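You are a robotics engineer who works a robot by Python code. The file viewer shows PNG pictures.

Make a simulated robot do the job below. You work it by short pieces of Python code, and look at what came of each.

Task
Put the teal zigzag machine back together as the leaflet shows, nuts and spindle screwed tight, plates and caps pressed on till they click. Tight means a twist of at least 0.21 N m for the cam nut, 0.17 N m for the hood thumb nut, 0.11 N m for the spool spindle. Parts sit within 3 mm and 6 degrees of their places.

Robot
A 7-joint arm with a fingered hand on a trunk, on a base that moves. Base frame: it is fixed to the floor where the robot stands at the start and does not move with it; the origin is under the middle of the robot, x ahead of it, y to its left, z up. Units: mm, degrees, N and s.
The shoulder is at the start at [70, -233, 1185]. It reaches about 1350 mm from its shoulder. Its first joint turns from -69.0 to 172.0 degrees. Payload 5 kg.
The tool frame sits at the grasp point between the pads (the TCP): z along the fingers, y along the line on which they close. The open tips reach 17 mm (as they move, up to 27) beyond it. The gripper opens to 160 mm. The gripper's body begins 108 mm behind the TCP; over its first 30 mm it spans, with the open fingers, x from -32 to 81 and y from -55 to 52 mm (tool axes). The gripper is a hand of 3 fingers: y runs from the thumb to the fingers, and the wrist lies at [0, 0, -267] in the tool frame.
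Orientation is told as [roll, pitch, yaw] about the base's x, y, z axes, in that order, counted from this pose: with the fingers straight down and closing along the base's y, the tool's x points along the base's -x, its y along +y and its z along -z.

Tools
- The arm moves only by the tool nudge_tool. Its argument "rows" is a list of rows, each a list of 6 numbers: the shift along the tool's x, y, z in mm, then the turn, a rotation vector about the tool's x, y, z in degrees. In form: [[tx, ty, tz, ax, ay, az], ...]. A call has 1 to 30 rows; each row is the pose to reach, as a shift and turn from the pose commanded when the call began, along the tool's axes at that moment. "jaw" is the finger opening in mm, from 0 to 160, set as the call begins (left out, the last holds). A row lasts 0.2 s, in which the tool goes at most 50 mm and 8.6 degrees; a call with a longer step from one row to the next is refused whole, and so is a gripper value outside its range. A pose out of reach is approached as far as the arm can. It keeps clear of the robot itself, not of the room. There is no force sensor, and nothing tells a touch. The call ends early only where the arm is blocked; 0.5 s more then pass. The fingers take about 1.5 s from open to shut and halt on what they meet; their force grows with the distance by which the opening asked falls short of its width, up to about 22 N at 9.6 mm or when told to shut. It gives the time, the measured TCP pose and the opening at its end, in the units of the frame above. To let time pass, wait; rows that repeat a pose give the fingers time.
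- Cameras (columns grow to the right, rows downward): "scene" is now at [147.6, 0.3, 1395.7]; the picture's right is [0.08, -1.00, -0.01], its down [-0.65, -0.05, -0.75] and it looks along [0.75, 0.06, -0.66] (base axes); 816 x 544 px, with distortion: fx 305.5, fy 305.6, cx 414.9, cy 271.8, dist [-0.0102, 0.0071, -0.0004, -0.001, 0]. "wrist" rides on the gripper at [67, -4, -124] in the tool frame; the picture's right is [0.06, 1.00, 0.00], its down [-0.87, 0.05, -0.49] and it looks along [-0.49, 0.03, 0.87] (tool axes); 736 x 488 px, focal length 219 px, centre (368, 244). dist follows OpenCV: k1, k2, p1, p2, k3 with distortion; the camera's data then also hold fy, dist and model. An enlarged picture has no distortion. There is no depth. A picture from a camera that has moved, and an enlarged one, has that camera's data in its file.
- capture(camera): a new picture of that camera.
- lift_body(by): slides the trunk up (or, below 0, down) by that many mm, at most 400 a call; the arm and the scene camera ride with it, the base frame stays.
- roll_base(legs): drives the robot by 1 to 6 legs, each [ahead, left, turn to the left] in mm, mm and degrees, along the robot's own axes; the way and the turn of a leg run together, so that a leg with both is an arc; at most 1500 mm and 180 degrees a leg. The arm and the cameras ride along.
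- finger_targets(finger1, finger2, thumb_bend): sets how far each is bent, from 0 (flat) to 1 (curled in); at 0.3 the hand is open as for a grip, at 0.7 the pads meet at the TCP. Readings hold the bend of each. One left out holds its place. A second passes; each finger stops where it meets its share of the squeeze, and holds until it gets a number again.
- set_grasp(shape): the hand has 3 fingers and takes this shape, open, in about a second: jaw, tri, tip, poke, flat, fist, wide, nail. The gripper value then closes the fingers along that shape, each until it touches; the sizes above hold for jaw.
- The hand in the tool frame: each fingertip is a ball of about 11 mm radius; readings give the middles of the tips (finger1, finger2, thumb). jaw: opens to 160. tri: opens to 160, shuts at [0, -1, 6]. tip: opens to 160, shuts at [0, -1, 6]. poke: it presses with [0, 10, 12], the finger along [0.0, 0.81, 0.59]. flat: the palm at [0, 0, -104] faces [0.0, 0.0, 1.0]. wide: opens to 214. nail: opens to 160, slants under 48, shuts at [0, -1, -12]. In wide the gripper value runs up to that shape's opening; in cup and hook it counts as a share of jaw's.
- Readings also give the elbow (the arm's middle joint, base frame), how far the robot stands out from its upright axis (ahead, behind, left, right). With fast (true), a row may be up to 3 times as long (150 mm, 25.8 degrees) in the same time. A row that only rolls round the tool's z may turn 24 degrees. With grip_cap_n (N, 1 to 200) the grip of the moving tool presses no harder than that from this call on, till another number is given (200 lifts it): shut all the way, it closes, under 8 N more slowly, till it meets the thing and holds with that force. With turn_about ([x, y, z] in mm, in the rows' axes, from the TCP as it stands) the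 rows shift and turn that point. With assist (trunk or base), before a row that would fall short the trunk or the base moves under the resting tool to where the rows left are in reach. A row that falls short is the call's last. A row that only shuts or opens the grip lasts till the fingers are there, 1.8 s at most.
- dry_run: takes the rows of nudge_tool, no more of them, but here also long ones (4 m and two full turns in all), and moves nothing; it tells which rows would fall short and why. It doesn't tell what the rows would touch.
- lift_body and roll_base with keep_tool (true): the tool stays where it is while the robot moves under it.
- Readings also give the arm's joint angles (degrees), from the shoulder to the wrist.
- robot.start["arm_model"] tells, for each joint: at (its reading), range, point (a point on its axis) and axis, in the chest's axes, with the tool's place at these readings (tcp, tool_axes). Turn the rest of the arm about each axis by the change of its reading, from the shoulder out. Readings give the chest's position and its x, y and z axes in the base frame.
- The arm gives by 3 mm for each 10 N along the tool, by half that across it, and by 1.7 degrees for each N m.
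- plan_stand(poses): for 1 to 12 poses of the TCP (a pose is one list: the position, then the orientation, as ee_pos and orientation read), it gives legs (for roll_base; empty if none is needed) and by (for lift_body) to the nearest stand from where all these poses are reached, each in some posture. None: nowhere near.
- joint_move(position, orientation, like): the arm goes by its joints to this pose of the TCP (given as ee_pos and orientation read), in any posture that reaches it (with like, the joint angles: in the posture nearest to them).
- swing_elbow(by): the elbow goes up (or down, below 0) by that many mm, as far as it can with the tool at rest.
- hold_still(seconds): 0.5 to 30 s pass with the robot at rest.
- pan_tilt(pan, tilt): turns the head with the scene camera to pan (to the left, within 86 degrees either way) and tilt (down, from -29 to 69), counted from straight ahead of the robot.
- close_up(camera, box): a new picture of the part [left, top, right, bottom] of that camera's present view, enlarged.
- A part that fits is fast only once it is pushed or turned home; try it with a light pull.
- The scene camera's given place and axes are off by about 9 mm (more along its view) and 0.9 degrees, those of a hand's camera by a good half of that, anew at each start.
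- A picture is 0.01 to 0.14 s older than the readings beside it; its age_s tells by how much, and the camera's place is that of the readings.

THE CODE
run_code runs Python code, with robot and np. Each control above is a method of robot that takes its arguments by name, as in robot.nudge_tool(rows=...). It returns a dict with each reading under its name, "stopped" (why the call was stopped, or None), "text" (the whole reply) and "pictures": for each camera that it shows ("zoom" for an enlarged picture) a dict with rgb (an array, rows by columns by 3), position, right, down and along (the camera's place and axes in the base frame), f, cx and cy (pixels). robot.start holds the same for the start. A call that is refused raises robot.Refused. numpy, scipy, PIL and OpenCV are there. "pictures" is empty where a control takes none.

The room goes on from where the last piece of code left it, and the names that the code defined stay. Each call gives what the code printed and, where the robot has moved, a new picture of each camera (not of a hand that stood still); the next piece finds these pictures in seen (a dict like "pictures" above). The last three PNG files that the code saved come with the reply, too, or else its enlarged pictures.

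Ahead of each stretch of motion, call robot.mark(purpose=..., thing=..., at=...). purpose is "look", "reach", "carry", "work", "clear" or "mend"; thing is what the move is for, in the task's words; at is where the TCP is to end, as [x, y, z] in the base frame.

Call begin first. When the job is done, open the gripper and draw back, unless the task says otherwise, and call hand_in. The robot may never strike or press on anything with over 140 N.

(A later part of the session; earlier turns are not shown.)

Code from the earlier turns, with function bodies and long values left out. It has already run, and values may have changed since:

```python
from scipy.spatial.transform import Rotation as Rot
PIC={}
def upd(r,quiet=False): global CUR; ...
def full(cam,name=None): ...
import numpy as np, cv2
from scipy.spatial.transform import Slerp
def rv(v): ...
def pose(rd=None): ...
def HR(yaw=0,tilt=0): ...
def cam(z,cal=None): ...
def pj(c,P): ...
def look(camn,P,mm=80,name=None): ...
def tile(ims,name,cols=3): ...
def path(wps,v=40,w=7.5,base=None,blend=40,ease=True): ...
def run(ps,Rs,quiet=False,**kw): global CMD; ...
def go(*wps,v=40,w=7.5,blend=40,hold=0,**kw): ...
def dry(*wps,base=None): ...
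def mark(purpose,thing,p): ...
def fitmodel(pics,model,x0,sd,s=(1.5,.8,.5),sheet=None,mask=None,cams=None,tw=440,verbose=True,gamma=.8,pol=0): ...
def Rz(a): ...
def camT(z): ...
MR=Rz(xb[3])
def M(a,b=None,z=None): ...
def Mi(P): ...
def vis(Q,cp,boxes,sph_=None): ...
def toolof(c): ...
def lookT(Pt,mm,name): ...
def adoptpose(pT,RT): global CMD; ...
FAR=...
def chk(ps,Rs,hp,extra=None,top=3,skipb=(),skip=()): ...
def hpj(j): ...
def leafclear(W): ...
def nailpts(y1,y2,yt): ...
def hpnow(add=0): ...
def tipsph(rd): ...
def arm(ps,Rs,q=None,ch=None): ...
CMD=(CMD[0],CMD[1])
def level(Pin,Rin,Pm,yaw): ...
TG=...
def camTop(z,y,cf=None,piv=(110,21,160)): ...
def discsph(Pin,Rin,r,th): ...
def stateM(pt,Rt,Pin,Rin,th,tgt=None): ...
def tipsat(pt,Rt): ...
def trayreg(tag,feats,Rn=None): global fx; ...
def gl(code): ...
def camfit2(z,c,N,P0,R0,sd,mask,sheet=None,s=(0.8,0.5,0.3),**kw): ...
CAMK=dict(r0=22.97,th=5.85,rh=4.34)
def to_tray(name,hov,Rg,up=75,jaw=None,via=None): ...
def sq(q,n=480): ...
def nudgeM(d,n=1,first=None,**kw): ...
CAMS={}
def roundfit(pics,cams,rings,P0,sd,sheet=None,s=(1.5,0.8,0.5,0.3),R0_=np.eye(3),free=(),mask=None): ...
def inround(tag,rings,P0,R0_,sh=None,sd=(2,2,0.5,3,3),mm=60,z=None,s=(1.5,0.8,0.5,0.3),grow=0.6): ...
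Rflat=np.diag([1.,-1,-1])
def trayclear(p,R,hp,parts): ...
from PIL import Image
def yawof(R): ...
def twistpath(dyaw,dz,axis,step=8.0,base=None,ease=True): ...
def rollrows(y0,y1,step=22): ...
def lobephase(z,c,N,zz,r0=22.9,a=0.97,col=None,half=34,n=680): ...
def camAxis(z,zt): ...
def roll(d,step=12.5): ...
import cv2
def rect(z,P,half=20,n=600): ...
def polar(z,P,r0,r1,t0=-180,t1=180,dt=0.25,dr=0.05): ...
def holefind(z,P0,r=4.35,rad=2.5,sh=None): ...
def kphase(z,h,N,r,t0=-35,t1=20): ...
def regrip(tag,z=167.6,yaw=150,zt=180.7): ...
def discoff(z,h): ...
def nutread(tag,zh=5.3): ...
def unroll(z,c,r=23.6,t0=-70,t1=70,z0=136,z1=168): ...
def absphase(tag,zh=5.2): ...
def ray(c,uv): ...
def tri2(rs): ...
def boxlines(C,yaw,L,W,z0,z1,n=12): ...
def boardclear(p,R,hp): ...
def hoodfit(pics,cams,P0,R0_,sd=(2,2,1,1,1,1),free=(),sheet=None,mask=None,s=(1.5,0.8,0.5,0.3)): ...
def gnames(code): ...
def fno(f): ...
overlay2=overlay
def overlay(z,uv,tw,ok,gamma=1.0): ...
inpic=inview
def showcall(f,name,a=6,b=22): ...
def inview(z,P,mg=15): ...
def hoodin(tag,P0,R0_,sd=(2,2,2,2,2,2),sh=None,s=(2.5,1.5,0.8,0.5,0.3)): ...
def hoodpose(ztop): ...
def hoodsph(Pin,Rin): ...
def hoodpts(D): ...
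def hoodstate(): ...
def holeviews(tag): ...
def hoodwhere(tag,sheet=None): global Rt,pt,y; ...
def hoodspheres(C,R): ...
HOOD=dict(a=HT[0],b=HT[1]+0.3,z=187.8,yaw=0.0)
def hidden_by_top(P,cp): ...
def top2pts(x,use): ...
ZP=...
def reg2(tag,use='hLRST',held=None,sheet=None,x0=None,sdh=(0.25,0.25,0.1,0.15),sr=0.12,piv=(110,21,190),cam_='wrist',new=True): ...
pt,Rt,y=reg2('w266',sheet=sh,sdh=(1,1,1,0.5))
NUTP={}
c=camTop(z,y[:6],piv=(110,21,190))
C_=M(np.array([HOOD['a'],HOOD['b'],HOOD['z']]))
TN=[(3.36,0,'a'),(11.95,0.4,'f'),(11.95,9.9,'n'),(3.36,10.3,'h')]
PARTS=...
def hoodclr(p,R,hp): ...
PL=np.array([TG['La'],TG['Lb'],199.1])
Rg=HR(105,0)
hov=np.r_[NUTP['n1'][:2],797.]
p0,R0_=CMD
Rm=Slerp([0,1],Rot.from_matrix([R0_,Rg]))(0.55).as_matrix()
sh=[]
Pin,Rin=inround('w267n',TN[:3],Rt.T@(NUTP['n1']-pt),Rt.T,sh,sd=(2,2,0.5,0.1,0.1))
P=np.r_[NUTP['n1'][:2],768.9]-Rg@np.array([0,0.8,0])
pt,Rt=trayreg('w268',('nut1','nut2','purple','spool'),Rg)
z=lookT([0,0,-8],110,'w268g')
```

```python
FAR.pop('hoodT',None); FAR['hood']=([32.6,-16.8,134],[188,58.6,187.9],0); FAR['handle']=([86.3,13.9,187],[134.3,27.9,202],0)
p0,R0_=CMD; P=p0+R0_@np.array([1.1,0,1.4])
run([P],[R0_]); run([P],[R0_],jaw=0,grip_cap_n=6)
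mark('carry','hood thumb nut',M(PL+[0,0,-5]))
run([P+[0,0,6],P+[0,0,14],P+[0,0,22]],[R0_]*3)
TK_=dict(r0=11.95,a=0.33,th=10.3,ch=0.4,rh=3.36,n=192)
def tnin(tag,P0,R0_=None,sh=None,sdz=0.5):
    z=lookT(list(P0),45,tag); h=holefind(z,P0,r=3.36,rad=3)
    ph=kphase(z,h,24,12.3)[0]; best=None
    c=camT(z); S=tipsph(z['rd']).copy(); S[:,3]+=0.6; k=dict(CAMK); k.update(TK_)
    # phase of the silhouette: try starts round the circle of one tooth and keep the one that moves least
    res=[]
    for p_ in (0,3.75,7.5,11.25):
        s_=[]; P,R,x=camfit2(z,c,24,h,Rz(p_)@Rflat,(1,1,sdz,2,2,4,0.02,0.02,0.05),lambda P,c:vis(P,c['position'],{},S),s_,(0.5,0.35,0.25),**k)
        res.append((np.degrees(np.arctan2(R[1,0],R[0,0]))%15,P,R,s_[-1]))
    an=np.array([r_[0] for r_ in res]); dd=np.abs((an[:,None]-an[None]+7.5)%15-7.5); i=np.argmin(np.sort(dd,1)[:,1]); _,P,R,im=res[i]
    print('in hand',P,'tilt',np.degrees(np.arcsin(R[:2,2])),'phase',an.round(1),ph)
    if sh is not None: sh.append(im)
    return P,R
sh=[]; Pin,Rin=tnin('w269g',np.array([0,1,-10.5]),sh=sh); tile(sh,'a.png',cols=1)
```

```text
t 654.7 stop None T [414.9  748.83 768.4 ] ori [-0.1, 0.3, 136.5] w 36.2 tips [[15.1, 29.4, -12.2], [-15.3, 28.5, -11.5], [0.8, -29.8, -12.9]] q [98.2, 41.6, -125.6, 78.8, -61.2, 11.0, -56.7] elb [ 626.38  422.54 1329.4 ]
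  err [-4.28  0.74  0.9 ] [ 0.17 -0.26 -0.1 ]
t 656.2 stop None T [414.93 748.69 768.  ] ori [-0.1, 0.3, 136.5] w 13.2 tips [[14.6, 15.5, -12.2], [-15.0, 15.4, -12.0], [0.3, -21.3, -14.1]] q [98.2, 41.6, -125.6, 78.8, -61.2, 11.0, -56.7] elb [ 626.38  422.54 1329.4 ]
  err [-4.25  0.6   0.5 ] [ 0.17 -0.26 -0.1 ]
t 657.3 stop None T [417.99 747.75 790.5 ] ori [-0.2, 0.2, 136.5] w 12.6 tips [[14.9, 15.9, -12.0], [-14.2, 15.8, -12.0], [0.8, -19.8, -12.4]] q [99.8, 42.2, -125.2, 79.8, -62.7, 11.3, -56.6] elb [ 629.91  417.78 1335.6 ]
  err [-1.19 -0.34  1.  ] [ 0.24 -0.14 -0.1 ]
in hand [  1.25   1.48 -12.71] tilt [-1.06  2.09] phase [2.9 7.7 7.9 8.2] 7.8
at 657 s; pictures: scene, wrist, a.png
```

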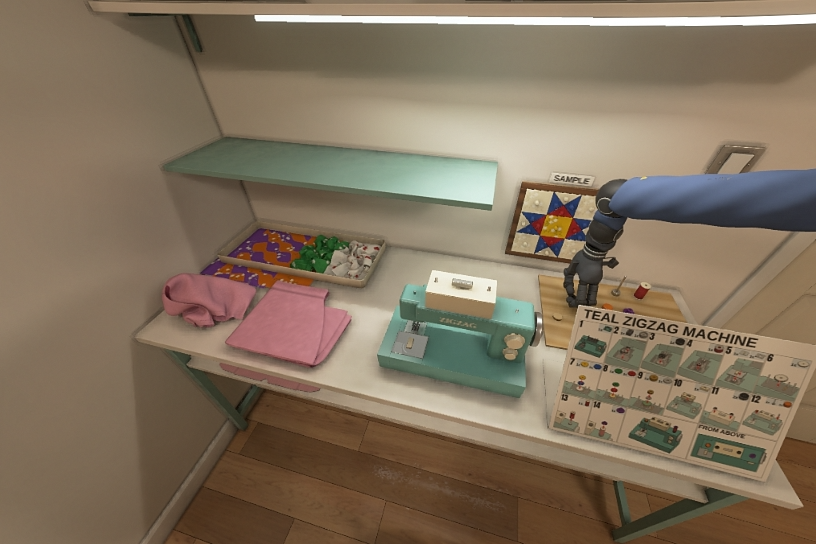

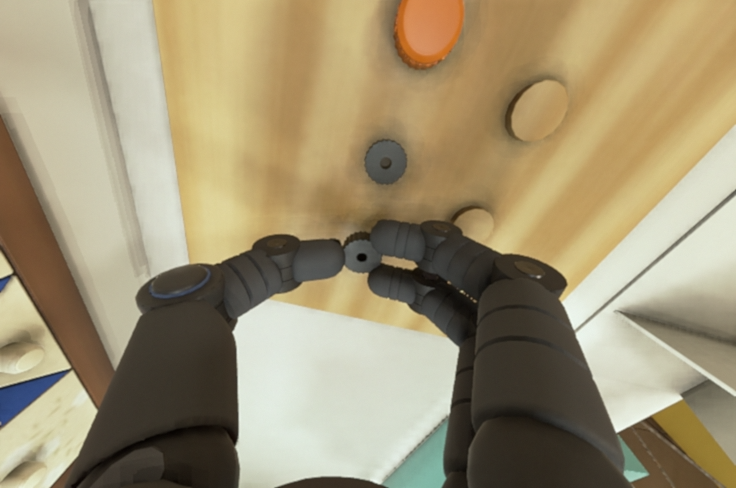

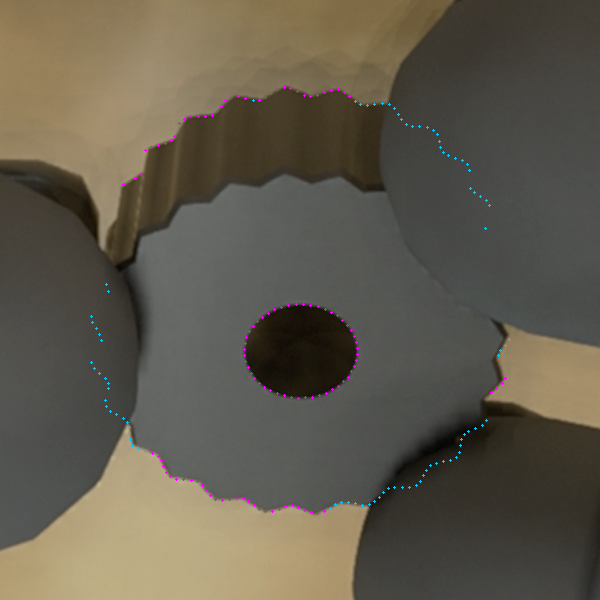

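```python
res=[]
for tag,Pn_ in (('w258n2',NUTP['n2']),('w257n2',NUTP['n2']),('w258n1',NUTP['n1'])):
    z=PIC[tag]; c=CAMS[tag]; k=dict(CAMK); k.update(TK_); out=[]
    for p_ in (0,5,10):
        P,R,x=camfit2(z,c,24,Pn_,Rz(p_),(0.5,0.5,0.01,0.01,0.01,4,0.3,0.3,0.1),lambda P,c:np.ones(len(P),bool),None,(0.5,0.35,0.25),**k); out.append(x[5:].round(2).tolist())
    print(tag,out)
z=PIC['w268g']; Ptrue=Rt.T@(NUTP['n1']-pt); k=dict(CAMK); k.update(TK_)
for p_ in (0,5,10): print(camfit2(z,camT(z),24,Ptrue,Rz(p_)@Rflat,(0.5,0.5,0.01,0.01,0.01,4,0.3,0.3,0.1),lambda P,c:np.ones(len(P),bool),None,(0.5,0.35,0.25),**k)[2].round(2))
p1,R1=level(Pin,Rin,M(PL+[0,0,6+10.3]),120)
def carry2(name,p,R,zt=1075):
    p0,R0_=CMD; Rm=Slerp([0,1],Rot.from_matrix([R0_,R]))(0.6).as_matrix()
    wps=[(p0+[0,0,30],R0_),(np.array([0.45*p0[0]+150,0.5*p0[1]+280,1000]),Rm),(np.array([p[0]+110 if p[0]<150 else p[0]+60,p[1]+50,zt+8]),R),(np.array([p[0],p[1],zt]),R),(p,R)]
    d=dry(*wps); ps,Rs=path(wps,v=36,blend=30); print(chk(ps[2:-2],Rs[2:-2],hpnow(),top=3)); A=arm(ps,Rs); print(min(leafclear(a[3]) for a in A), np.round(A[-1][0]),len(ps))
    assert 'every row is in reach' in d['text']
    mark('carry',name,p); return go(*wps,v=36,blend=30)
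carry2('hood thumb nut',p1,R1,zt=1062)
sh=[]; Pin,Rin=tnin('w270g',Pin,sh=sh); pt,Rt,y=reg2('w270',held=discsph(Pin,Rin,12.3,10.3),sheet=sh); stateM(pt,Rt,Pin,Rin,10.3,PL); tile([sq(q) for q in sh[:4]],'a.png',cols=4)
```

```text
w258n2 [[-3.77, 0.04, 0.31, 0.0], [3.93, 0.1, 0.35, 0.0], [-0.25, 0.17, 0.32, 0.0]]
w257n2 [[-4.65, 0.17, 0.35, -0.01], [4.24, 0.17, 0.37, -0.01], [-0.22, 0.17, 0.39, -0.01]]
w258n1 [[-3.08, -0.0, 0.06, 0.01], [3.41, 0.01, 0.06, 0.01], [-0.22, 0.14, 0.12, 0.0]]
[ 0.14 -0.02  0.    0.    0.   -4.47  0.15  0.56 -0.08]
[ 0.14 -0.01  0.   -0.   -0.   -0.17  0.15  0.57 -0.08]
[ 0.14 -0.02  0.   -0.   -0.    4.28  0.13  0.57 -0.08]
every row is in reach
fingertips at the last pose, as now bent (base frame): [[426.0, 217.0, 1034.0], [399.0, 231.0, 1035.0], [430.0, 256.0, 1034.0]]
[(32.9, 'f1tip', 'handle', 16), (37.4, 'f2tip', 'postL', 16), (47.4, 'thm', 'shelf', 11)]
210.7517739572181 [ 113.   21. -108.  110.  -74.   19.  -22.] 20
t 661.7 stop None T [  17.15  481.51 1021.2 ] ori [2.1, -1.0, 151.4] w 12.4 tips [[14.7, 15.5, -12.8], [-15.0, 15.3, -11.9], [0.8, -19.8, -12.4]] q [117.3, 19.1, -113.8, 110.7, -67.6, 21.1, -19.8] elb [ 424.7   437.66 1524.1 ]
  err [-3.32 -1.39 -2.82] [ 0.02 -0.05 -0.18]
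in hand [  1.51   0.85 -13.21] tilt [-1.07  1.65] phase [12.1  8.2  8.3  8.4] 6.0
reg [-1.26 -1.24  0.7   0.07 -0.16 -0.12] hood [-0.13  0.11 -0.02  0.07] tool [ 45.67  19.71 199.92] yaw 119.7
part bottom - target [-2.39 -0.96  3.73]  top-target [-2.44 -0.88 14.03] tilt(a,b) [-0.29  0.48]
at 662 s; pictures: scene, wrist, a.png
```

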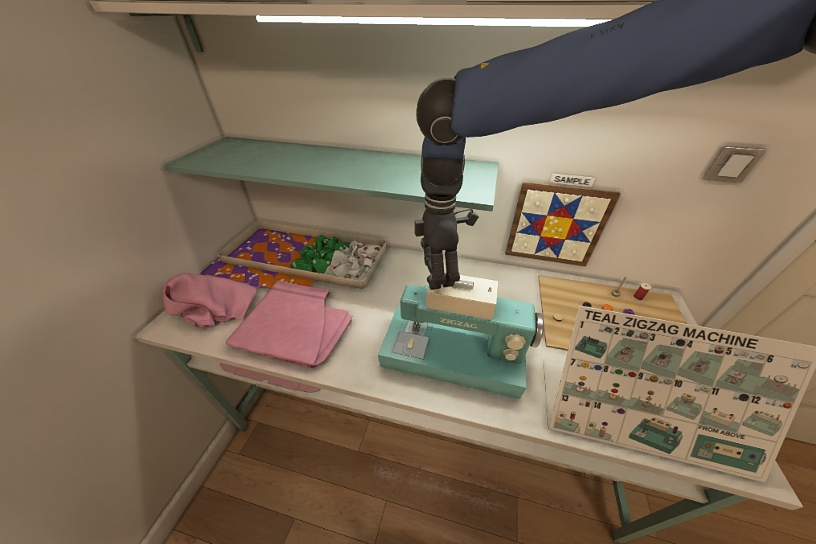

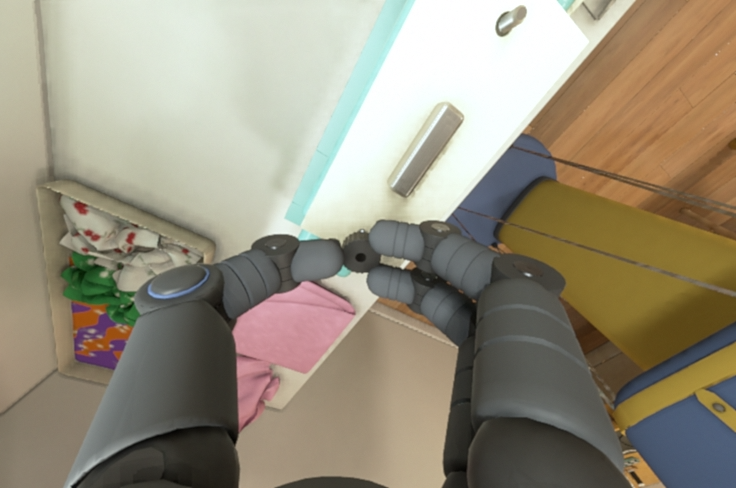

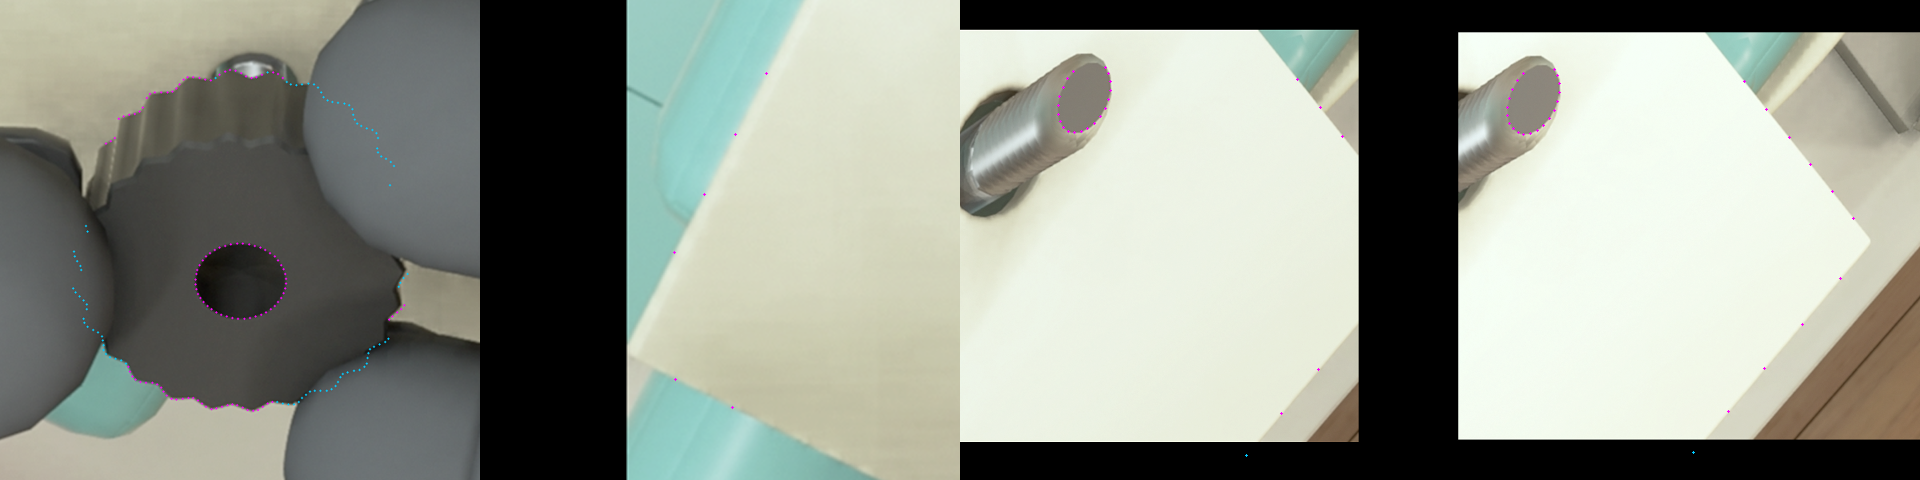

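```python
TK_.update(r0=12.1,th=10.7,rh=3.33)
sh=[]; Pin,Rin=tnin('w270g',Pin+[-0.8,0,1.5],sh=sh); stateM(pt,Rt,Pin,Rin,10.4,PL)
z=look('scene',M(PL+[0,0,3]),70,'s270'); tile([sq(sh[0]),sq(np.clip(z['rgb']*1.5,0,255).astype(np.uint8))],'a.png',cols=2)
```

```text
in hand [  0.33   0.82 -11.41] tilt [-0.73  1.7 ] phase [2.  8.3 8.3 8.4] 4.5
part bottom - target [-3.49 -1.6   1.85]  top-target [-3.48 -1.49 12.25] tilt(a,b) [0.03 0.6 ]
at 662 s; pictures: a.png
```

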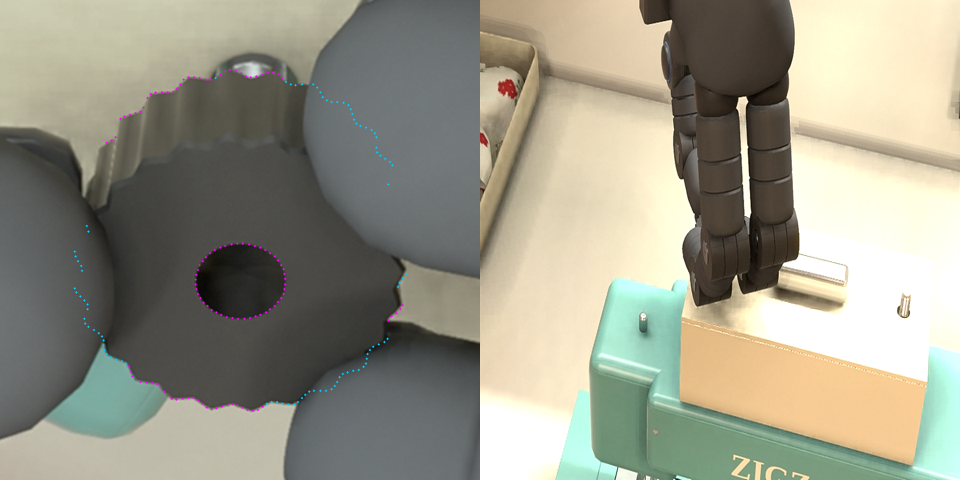

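```python
nudgeM([3.3,1.5,-0.3],1)
def tncheck(tag,tgt,use='hLRST',sdz=0.3):
    global Pin,Rin,pt,Rt,y
    sh=[]; Pin,Rin=tnin(tag+'g',Pin,sh=sh,sdz=sdz); pt,Rt,y=reg2(tag,use=use,held=discsph(Pin,Rin,12.3,10.3),sheet=sh,x0=y[:6]); o=stateM(pt,Rt,Pin,Rin,10.4,tgt); tile([sq(q) for q in sh[:1]+sh[-3:]],'a.png',cols=4); return o
top,bot,n=tncheck('w271',PL)
```

```text
t 662.3 stop None T [  19.85  482.08 1022.1 ] ori [2.1, -1.1, 151.4] w 12.4 tips [[14.7, 15.5, -12.8], [-15.0, 15.3, -11.9], [0.8, -19.8, -12.4]] q [117.3, 19.4, -113.9, 110.8, -67.6, 21.1, -20.1] elb [ 423.72  432.63 1518.6 ]
  err [-3.9  -2.37 -1.62] [-0.03  0.03 -0.18]
in hand [  0.18   0.81 -11.18] tilt [-0.57  1.88] phase [12.9  8.4  8.4  8.4] 14.9
reg [-4.13  0.99  4.02  0.12 -0.3   0.13] hood [-0.27 -0.96  0.02 -0.1 ] tool [ 51.6   20.42 195.57] yaw 119.52
part bottom - target [ 2.27 -0.95 -2.73]  top-target [ 2.37 -0.88  7.67] tilt(a,b) [0.58 0.38]
at 662 s; pictures: scene, wrist, a.png
```

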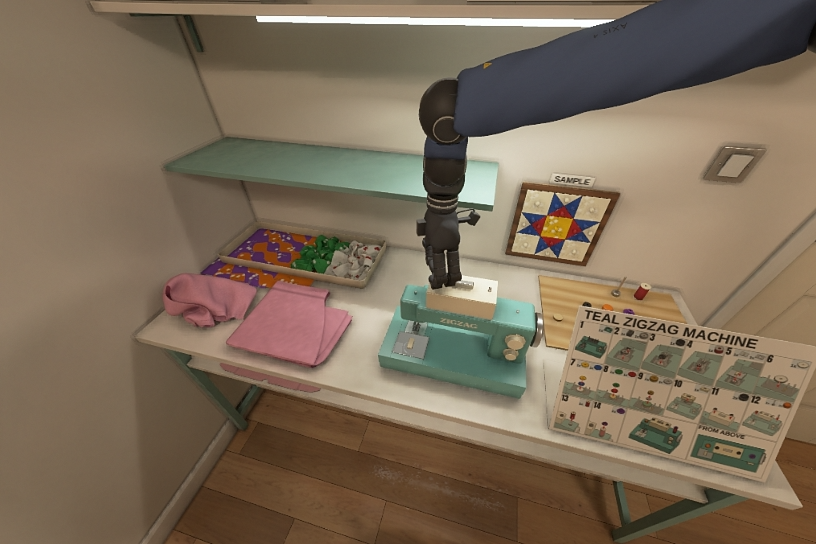

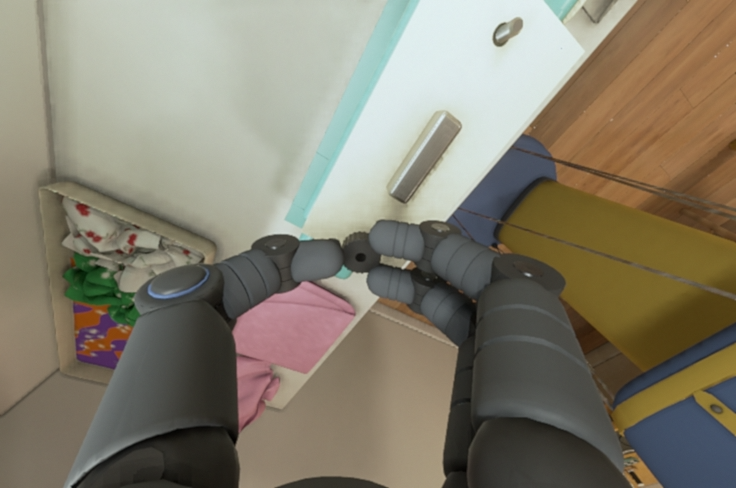

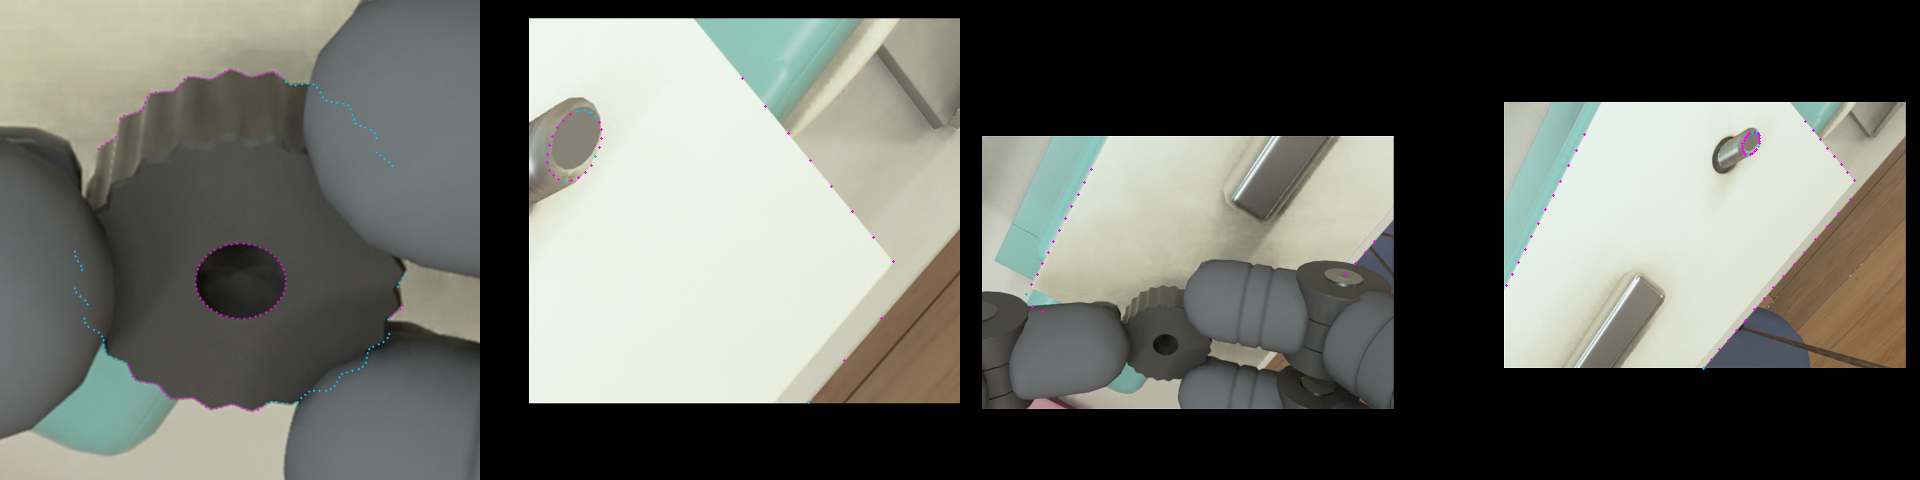

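```python
def reg2(tag,use='hLRST',held=None,sheet=None,x0=None,sdh=(0.2,0.2,0.05,0.1),sr=0.12,piv=(110,21,190),new=True,starts=None):
    pics=[];cams=[];piv=np.array(piv,float)
    for k,(Pz,mm) in ZP.items():
        if k[0] not in use: continue
        c0=cam(full('wrist',tag)) if False else None
        try: z=look('wrist',M(np.array(Pz,float)),mm,tag+k) if new else PIC[tag+k]
        except Exception as e: continue
        c=dict(cam(z)); cp=Mi(c['position']); P,_=top2pts(np.zeros(8),use); ok=~hidden_by_top(P,cp)&inpic(M(P),c,10)
        S=tipsph(z['rd']).copy(); S[:,3]+=2
        if held is not None: S=np.vstack([S,held])
        p_,R_=pose(z['rd']); S[:,:3]=p_+S[:,:3]@R_.T; ok&=vis(M(P),c['position'],{},S); c['ok']=ok
        if ok.sum()>5: pics.append(z); cams.append(c)
    def model(x,c):
        P,Tn=top2pts(x[6:],use); Rr=rv(x[3:6]); return [np.array([M(piv+(P[c['ok']]-piv)@Rr.T+x[:3]),Tn[c['ok']]@Rr.T@MR.T])]
    G_=[]
    for z in pics:
        g=cv2.GaussianBlur(z['rgb'].astype(np.float32),(0,0),1.0); G_.append(np.sqrt((cv2.Sobel(g,cv2.CV_32F,1,0)**2+cv2.Sobel(g,cv2.CV_32F,0,1)**2).sum(2)))
    def score(x):
        v=[]
        for g,c in zip(G_,cams):
            uv=pj(c,model(x,c)[0][0]).astype(np.float32); v.append(cv2.remap(g,uv[None,:,0],uv[None,:,1],cv2.INTER_LINEAR)[0])
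        v=np.concatenate(v); return float(np.mean(v/(v+40)))
    base=np.array((-1.2,-0.5,0.5,0.1,0.0,0) if x0 is None else x0,float); res=[]
    for d,s0 in (((0,0),(1.5,1.0)),((0,0),(3,2,1.2)),((1.5,0),(1.5,1.0)),((-1.5,0),(1.5,1.0)),((0,1.5),(1.5,1.0)),((0,-1.5),(1.5,1.0))):
        x=np.zeros(14); x[:6]=base; x[:2]+=d
        x=fitmodel(pics,model,x,np.r_[3,3,1,[0.05]*3,[0.01]*4,[0.01]*4],s=s0,cams=cams,verbose=False)
        x=fitmodel(pics,model,x,np.r_[3,3,1.5,[sr]*3,sdh,[0.08]*4],s=(0.8,0.45),cams=cams,verbose=False); res.append((score(x),x))
        if len(res)==2 and np.abs(res[0][1]-res[1][1])[:3].max()<0.15: break
    sc,x=max(res,key=lambda r:r[0])
    if sheet is not None: fitmodel(pics,model,x,np.r_[3,3,1.5,[sr]*3,sdh,[0.08]*4],s=(0.45,),cams=cams,sheet=sheet,tw=480,verbose=False)
    c=camTop(pics[0],x[:6],piv=piv); pt_,Rt_=toolof(c); print('reg',x[:6],'hood',x[6:10],'tool',Mi(pt_),'yaw',round(yawof(Rt_),2),'scores',[round(r[0],2) for r in res])
    return pt_,Rt_,x
sh=[]; pt,Rt,y=reg2('w271',held=discsph(Pin,Rin,12.3,10.3),sheet=sh,new=False); stateM(pt,Rt,Pin,Rin,10.4,PL); tile([sq(q) for q in sh[-4:]],'a.png',cols=4)
```

```text
reg [-1.28 -0.05 -0.73  0.25 -0.13 -0.04] hood [-0.15  0.14 -0.02  0.08] tool [ 48.75  21.31 200.15] yaw 119.68 scores [0.78, 0.78]
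part bottom - target [-0.59 -0.05  1.85]  top-target [-0.52  0.04 12.25] tilt(a,b) [0.4  0.51]
at 662 s; pictures: a.png
```

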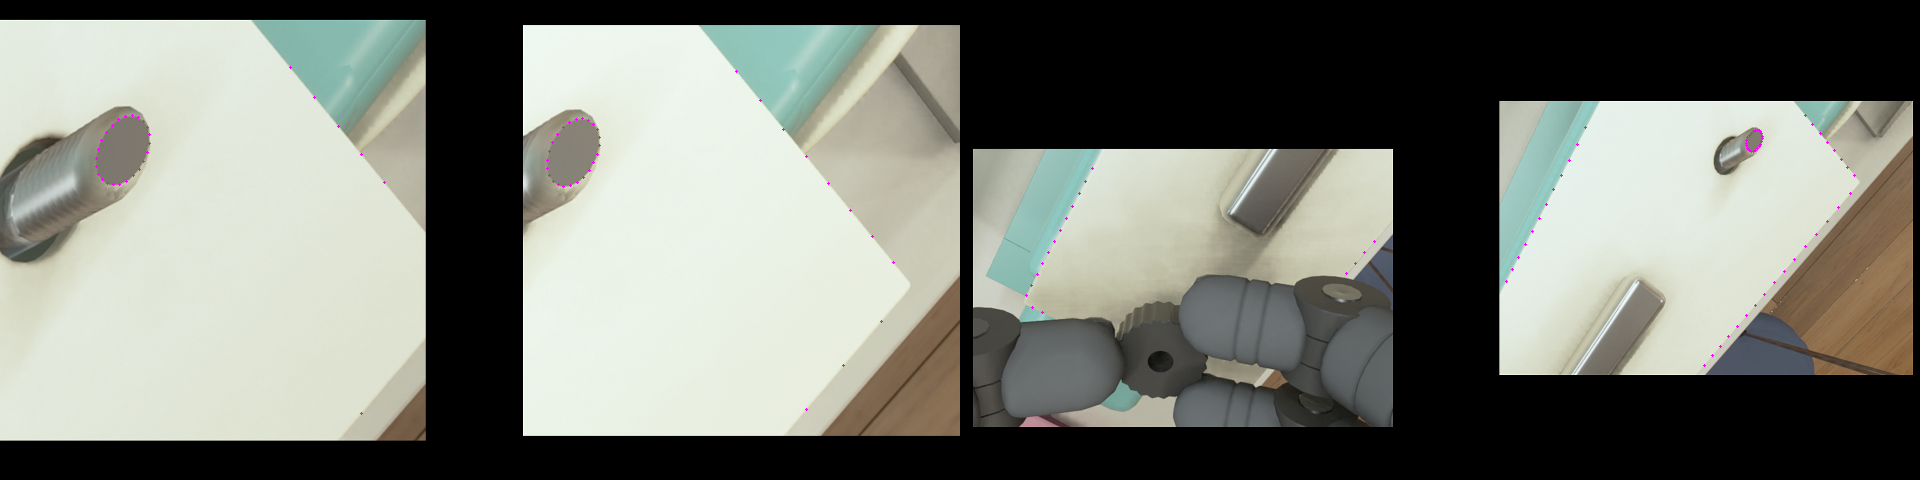

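```python
mark('work','hood thumb nut',M(PL+[0,0,-6]))
nudgeM([0,0,-6.0],3,first=[0.45,0,-1.0])
top,bot,n=tncheck('w272',PL)
```

```text
t 663.5 stop None T [  21.7   482.23 1014.7 ] ori [2.1, -1.0, 151.4] w 12.5 tips [[14.7, 15.5, -12.8], [-15.0, 15.3, -11.9], [-0.5, -22.0, -13.1]] q [116.8, 19.4, -114.1, 110.8, -67.4, 20.5, -20.1] elb [ 426.69  433.26 1515.2 ]
  err [-2.49 -2.23 -2.02] [ 0.02 -0.05 -0.18]
in hand [  0.26   1.05 -11.07] tilt [-1.24  2.13] phase [11.8  6.8  9.8  9.8] 8.0
reg [-2.12 -1.21  0.68  0.21 -0.04  0.08] hood [-0.1   0.02 -0.01  0.06] tool [ 49.71  21.36 191.84] yaw 119.63 scores [0.8, 0.8]
part bottom - target [ 0.64 -0.08 -6.56]  top-target [ 0.59 -0.05  3.84] tilt(a,b) [-0.3   0.13]
at 663 s; pictures: scene, wrist, a.png
```

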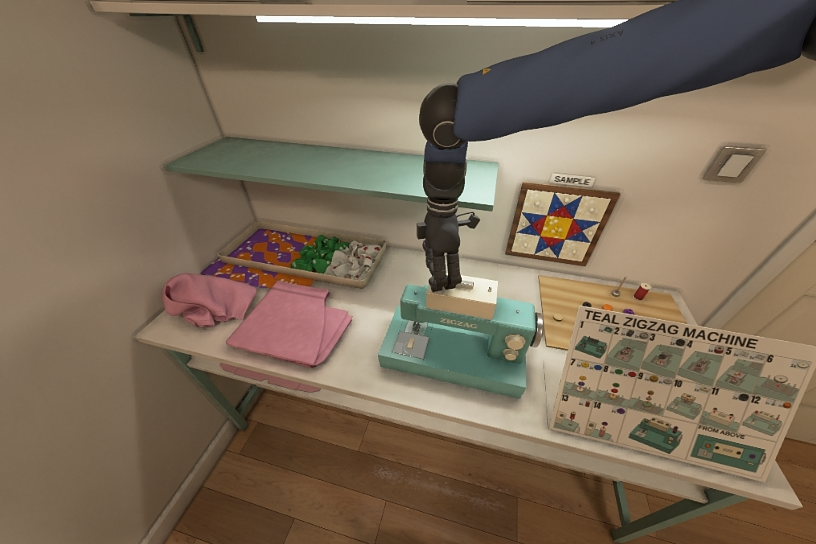

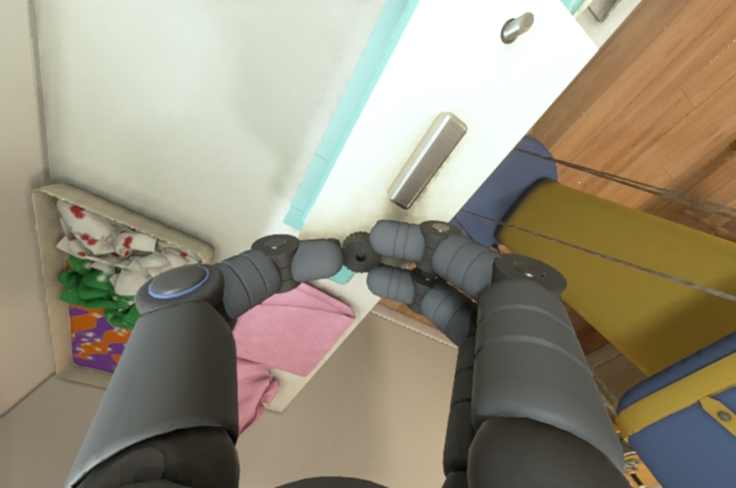

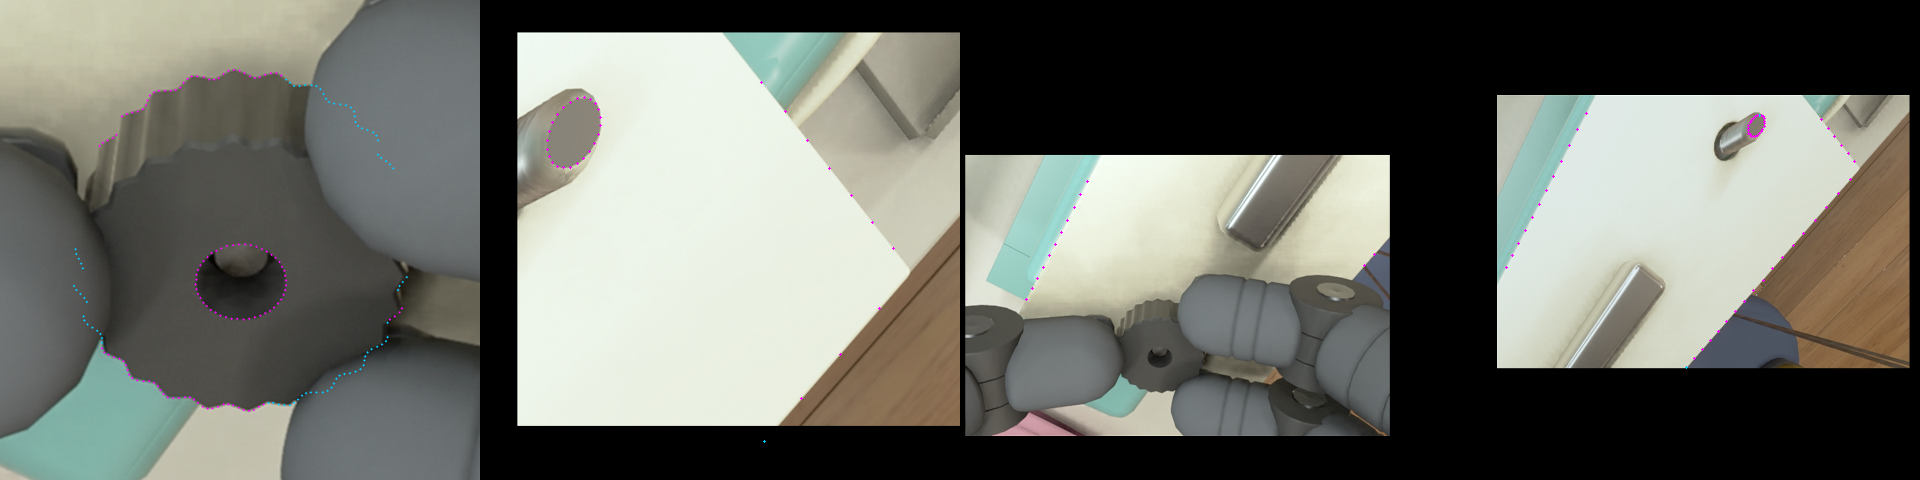

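```python
nudgeM([-0.3,0,-2.2],1)
top,bot,n=tncheck('w273',PL)
```

```text
t 664.0 stop None T [  21.61  482.28 1014.4 ] ori [2.1, -1.0, 151.4] w 12.4 tips [[14.7, 15.5, -12.8], [-15.0, 15.3, -11.9], [-0.5, -22.0, -13.1]] q [116.7, 19.4, -114.1, 110.7, -67.4, 20.4, -20.2] elb [ 426.69  433.26 1515.2 ]
  err [-2.28 -2.17 -0.12] [ 0.02 -0.05 -0.18]
in hand [  0.18   1.09 -11.27] tilt [-1.41  2.06] phase [10.9  6.8  9.9  9.9] 6.6
reg [-2.16 -1.25  0.69  0.2  -0.06  0.11] hood [-0.11  0.05 -0.01  0.04] tool [ 49.71  21.47 191.55] yaw 119.63 scores [0.8, 0.8]
part bottom - target [ 0.62 -0.03 -6.65]  top-target [ 0.54 -0.02  3.75] tilt(a,b) [-0.43  0.08]
at 664 s; pictures: scene, wrist, a.png
```

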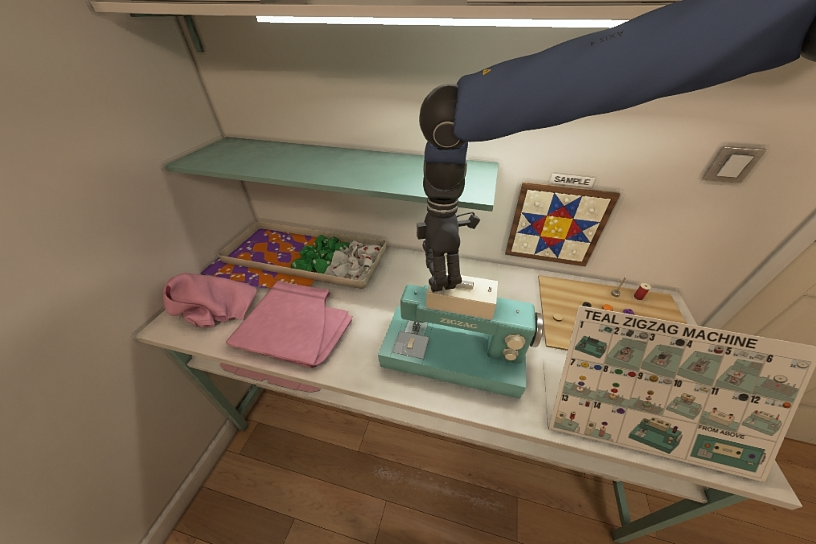

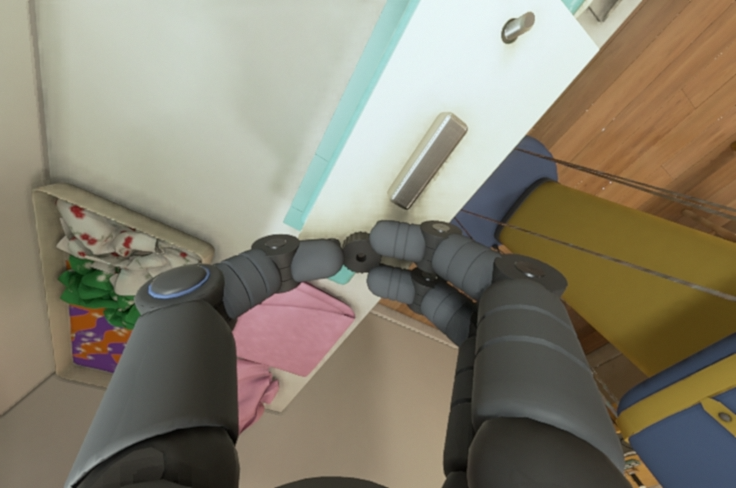

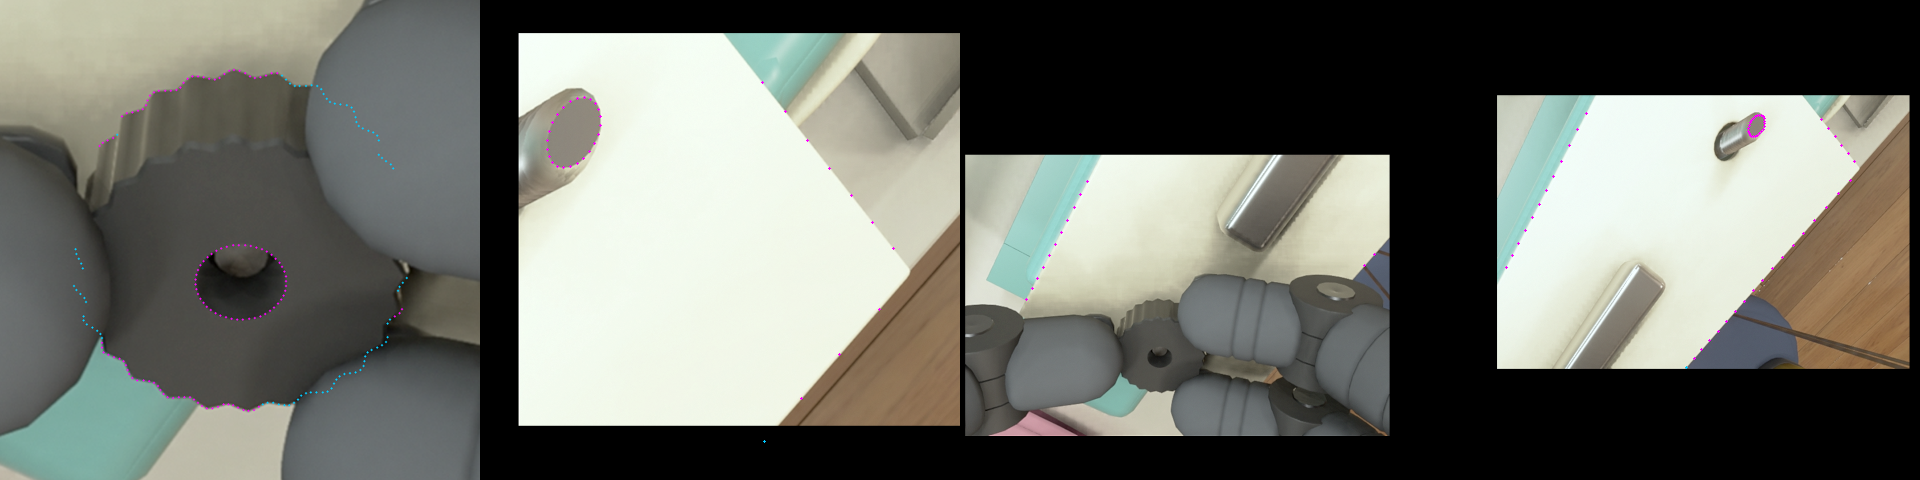

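```python
adoptpose(pt+[0,0,-1.7],CMD[1])
ps,Rs=twistpath(-88,-0.3,PL+[0.3,0,0]); print([hoodclr(p+[0,0,1.2],R,hpnow())[0][1] for p,R in zip(ps,Rs)])
run(ps,Rs)
def tnstate(tag,P0,rp=1.95):
    z=lookT(list(P0),45,tag); h=holefind(z,P0,r=3.36,rad=3); c=camT(z); C=np.array(c['position'])
    # post top inside the hole: search its depth by edge strength on the far arc
    g=cv2.GaussianBlur(z['rgb'].astype(np.float32),(0,0),1.0); t=np.linspace(0,2*np.pi,72,endpoint=False); U_=np.c_[np.cos(t),np.sin(t),0*t]; best=[]
    for d in np.arange(-2.0,4.6,0.05):
        for dy in np.arange(-0.3,0.31,0.1):
            O=h+[0,dy,d]; Q=O+U_*rp; q=Q+(C-Q)*((Q[:,2]-h[2])/(Q[:,2]-C[2]))[:,None]; ok=(np.hypot(q[:,0]-h[0],q[:,1]-h[1])<3.1)|(d<0)
            if ok.sum()<12: continue
            v=[cv2.remap(g,*[a[None].astype(np.float32) for a in pj(c,O+U_[ok]*rr).T],cv2.INTER_LINEAR)[0] for rr in (rp-0.15,rp+0.15)]
            best.append((np.sqrt(np.abs(v[1]-v[0]).sum(1)).sum()/np.sqrt(ok.sum()*72),d,dy))
    _,d,dy=max(best); p_,R_=pose(z['rd']); kp=kphase(z,h,24,12.3)
    print(tag,'hole',h.round(2),'top above post',round(d,2),round(dy,1),'knurl',kp,'abs',round((yawof(R_)-90-kp[0])%15,1))
    im=rect(z,h,15,480); im=(255*(im/255.)**0.7).astype(np.uint8); Q=h+[0,dy,d]+U_*rp; q=Q+(C-Q)*((Q[:,2]-h[2])/(Q[:,2]-C[2]))[:,None]
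    for a in q[::3]: cv2.circle(im,(int(240+(a[1]-h[1])*16),int(240-(a[0]-h[0])*16)),1,(255,0,255),-1)
    return h,d,im
h,d,im=tnstate('w274',Pin); tile([im],'a.png',cols=1)
```

```text
[5.1, 7.3, 9.4, 11.9, 14.6, 17.4, 19.7, 16.5, 13.2, 9.1, 4.9, 2.7]
t 666.8 stop None T [  22.59  482.15 1014.3 ] ori [2.0, -1.3, 63.6] w 12.5 tips [[14.7, 15.5, -12.8], [-14.9, 14.9, -11.6], [-0.5, -22.0, -13.1]] q [113.7, 22.1, -109.8, 112.7, -69.7, 15.7, 67.8] elb [ 445.04  444.39 1488.5 ]
  err [-0.3  -1.03  3.39] [0.25 0.05 0.02]
w274 hole [  0.06   0.41 -11.27] top above post 3.35 -0.1 knurl (np.float64(9.5), np.float64(10.0)) abs 7.5
at 667 s; pictures: scene, wrist, a.png
```

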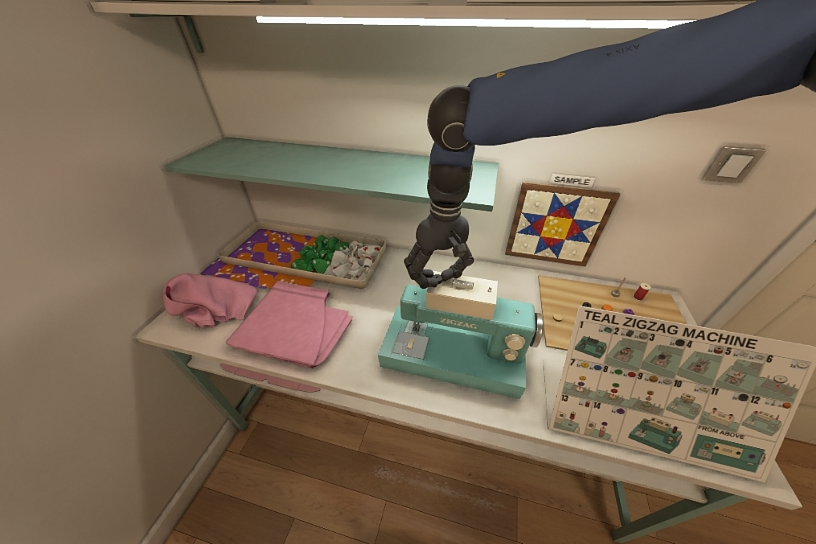

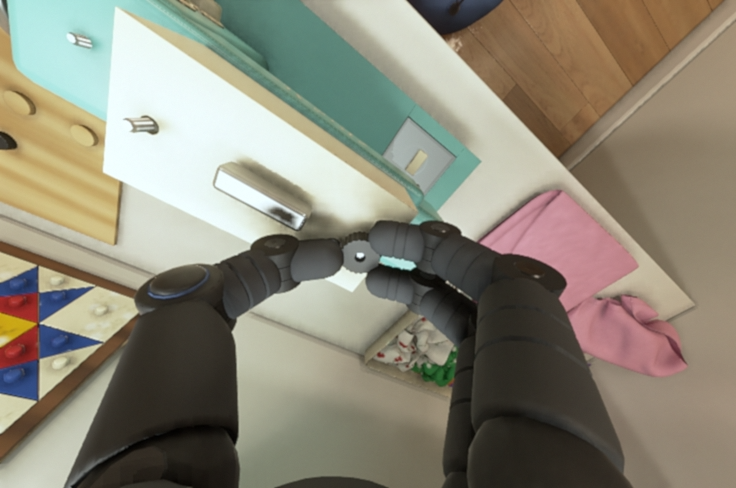

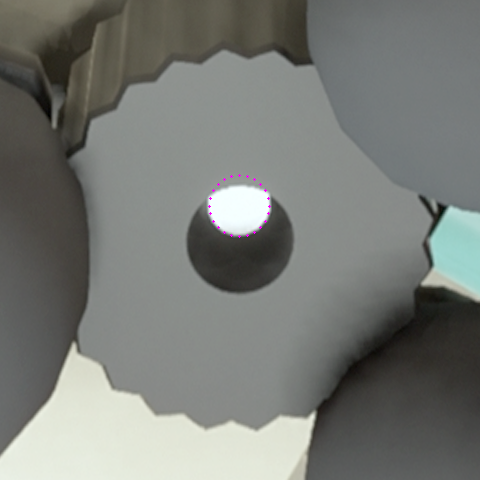

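```python
for ztop in (202.4,200.5,198.5):
    for dl in (2.5,4,5.5,7):
        zt=ztop+dl+5.9; yf=np.sqrt((12+np.sqrt(121-dl**2))**2-225); yt=12+np.sqrt(max(132-(dl+1.1)**2,0)); j=yf+yt-23
        out=[]
        for jj,zz in ((j,zt),(j+6,zt+4)):
            hp=hpj(jj); P_=np.asarray(hp[0]).copy(); P_[:,1]+=(yf-yt+1)/2 if jj==j else 0
            out.append(min((hoodclr(M(np.array([PL[0],PL[1],zz])),HR(yaw,0),(P_,hp[1]))[0][1:]+(yaw,) for yaw in range(-60,271,5))))
            out.append(min((hoodclr(M(np.array([PL[0],PL[1],zz])),HR(yaw,0),(P_,hp[1]))[0][1:]+(yaw,) for yaw in range(30,271,5))))
        print(ztop,dl,'jaw',round(j,1),'tcp',round(zt,1),out)
Image.new('RGB',(8,8)).save('a.png')
```

```text
202.4 2.5 jaw 17.0 tcp 210.8 [(2.2, 'f1d', 145), (2.2, 'f1d', 145), (1.5, 'f2tip', 215), (1.5, 'f2tip', 215)]
202.4 4 jaw 15.7 tcp 212.3 [(3.6, 'f1d', 145), (3.6, 'f1d', 145), (2.9, 'f1tip', 145), (2.9, 'f1tip', 145)]
202.4 5.5 jaw 13.8 tcp 213.8 [(5.1, 'f1d', 145), (5.1, 'f1d', 145), (4.4, 'f1tip', 145), (4.4, 'f1tip', 145)]
202.4 7 jaw 11.1 tcp 215.3 [(6.9, 'f1d', 140), (6.9, 'f1d', 140), (6.2, 'f1tip', 145), (6.2, 'f1tip', 145)]
200.5 2.5 jaw 17.0 tcp 208.9 [(0.8, 'f1d', 150), (0.8, 'f1d', 150), (0.5, 'f1tip', 145), (0.5, 'f1tip', 145)]
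200.5 4 jaw 15.7 tcp 210.4 [(2.2, 'f1d', 145), (2.2, 'f1d', 145), (1.7, 'f1tip', 145), (1.7, 'f1tip', 145)]
200.5 5.5 jaw 13.8 tcp 211.9 [(3.7, 'f1d', 145), (3.7, 'f1d', 145), (3.2, 'f1tip', 145), (3.2, 'f1tip', 145)]
200.5 7 jaw 11.1 tcp 213.4 [(5.5, 'f1d', 140), (5.5, 'f1d', 140), (5.0, 'f1tip', 140), (5.0, 'f1tip', 140)]
198.5 2.5 jaw 17.0 tcp 206.9 [(-0.5, 'f1d', 150), (-0.5, 'f1d', 150), (-0.8, 'f1d', 150), (-0.8, 'f1d', 150)]
198.5 4 jaw 15.7 tcp 208.4 [(0.8, 'f1d', 145), (0.8, 'f1d', 145), (0.6, 'f1d', 150), (0.6, 'f1d', 150)]
198.5 5.5 jaw 13.8 tcp 209.9 [(2.3, 'f1d', 145), (2.3, 'f1d', 145), (2.0, 'f1tip', 145), (2.0, 'f1tip', 145)]
198.5 7 jaw 11.1 tcp 211.4 [(4.1, 'f1d', 140), (4.1, 'f1d', 140), (3.8, 'f1tip', 140), (3.8, 'f1tip', 140)]
at 667 s; pictures: a.png
```

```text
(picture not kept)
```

```python
p0,R0_=CMD; P=M(np.array([PL[0],PL[1],228.]))
run([p0+[0,0,2],p0+[0,0,3],p0+[0,0,18],P],[R0_,R0_,R0_,HR(36,0)],jaw=27)
upd(robot.set_grasp(shape='tip'))
ys_=rollrows(36,262); run([P]*len(ys_),[HR(v,0) for v in ys_],jaw=10)
ONTOP=[(PL[0],PL[1],188,202.5,12.3)]
pt,Rt,y=reg2('w275',use='hRST')
h,d,im=tnstate('w275n',Rt.T@(M(PL+[0,0,3.35])-pt)); print('nut',Mi(pt+Rt@h)-PL); tile([im],'a.png',cols=1)
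```

```text
t 668.6 stop None T [  19.26  483.03 1050.5 ] ori [-0.2, -0.3, 67.4] w 26.7 tips [[14.7, 23.6, -12.0], [-14.5, 23.9, -11.1], [-0.3, -25.1, -13.9]] q [118.4, 20.1, -111.1, 112.0, -70.2, 20.0, 64.7] elb [ 430.78  429.22 1532.  ]
  err [-3.01  0.27  1.14] [ 0.36  0.01 -0.2 ]
t 669.5 stop None T [  19.31  483.12 1050.5 ] ori [-0.2, -0.2, 67.4] w 157.8 tips [[15.5, 86.1, 8.6], [-14.8, 85.6, 8.0], [0.1, -90.1, 6.0]] q [118.4, 20.1, -111.1, 112.0, -70.2, 20.0, 64.7] elb [ 430.78  429.22 1532.  ]
t 672.4 stop None T [  19.69  483.35 1050.4 ] ori [0.2, -0.3, -66.3] w 11.2 tips [[15.3, 13.5, 5.2], [-15.0, 12.7, 5.4], [0.3, -15.6, 3.7]] q [133.6, 11.4, -132.3, 113.7, -45.6, 27.3, -155.4] elb [ 368.45  357.67 1649.4 ]
  err [-2.58  0.59  1.04] [ 0.16 -0.32  0.1 ]
reg [ 0.68 -0.46 -1.07 -0.04 -0.65  0.14] hood [-0.14 -0.04 -0.01  0.05] tool [ 48.96  20.87 229.52] yaw -98.17 scores [0.82, 0.79, 0.79, 0.57, 0.82, 0.81]
w275n hole [-2.    0.83 27.06] top above post 3.4 -0.2 knurl (np.float64(6.9), np.float64(6.6)) abs 0.2
nut [1.03 0.34 3.34]
at 672 s; pictures: scene, wrist, a.png
```

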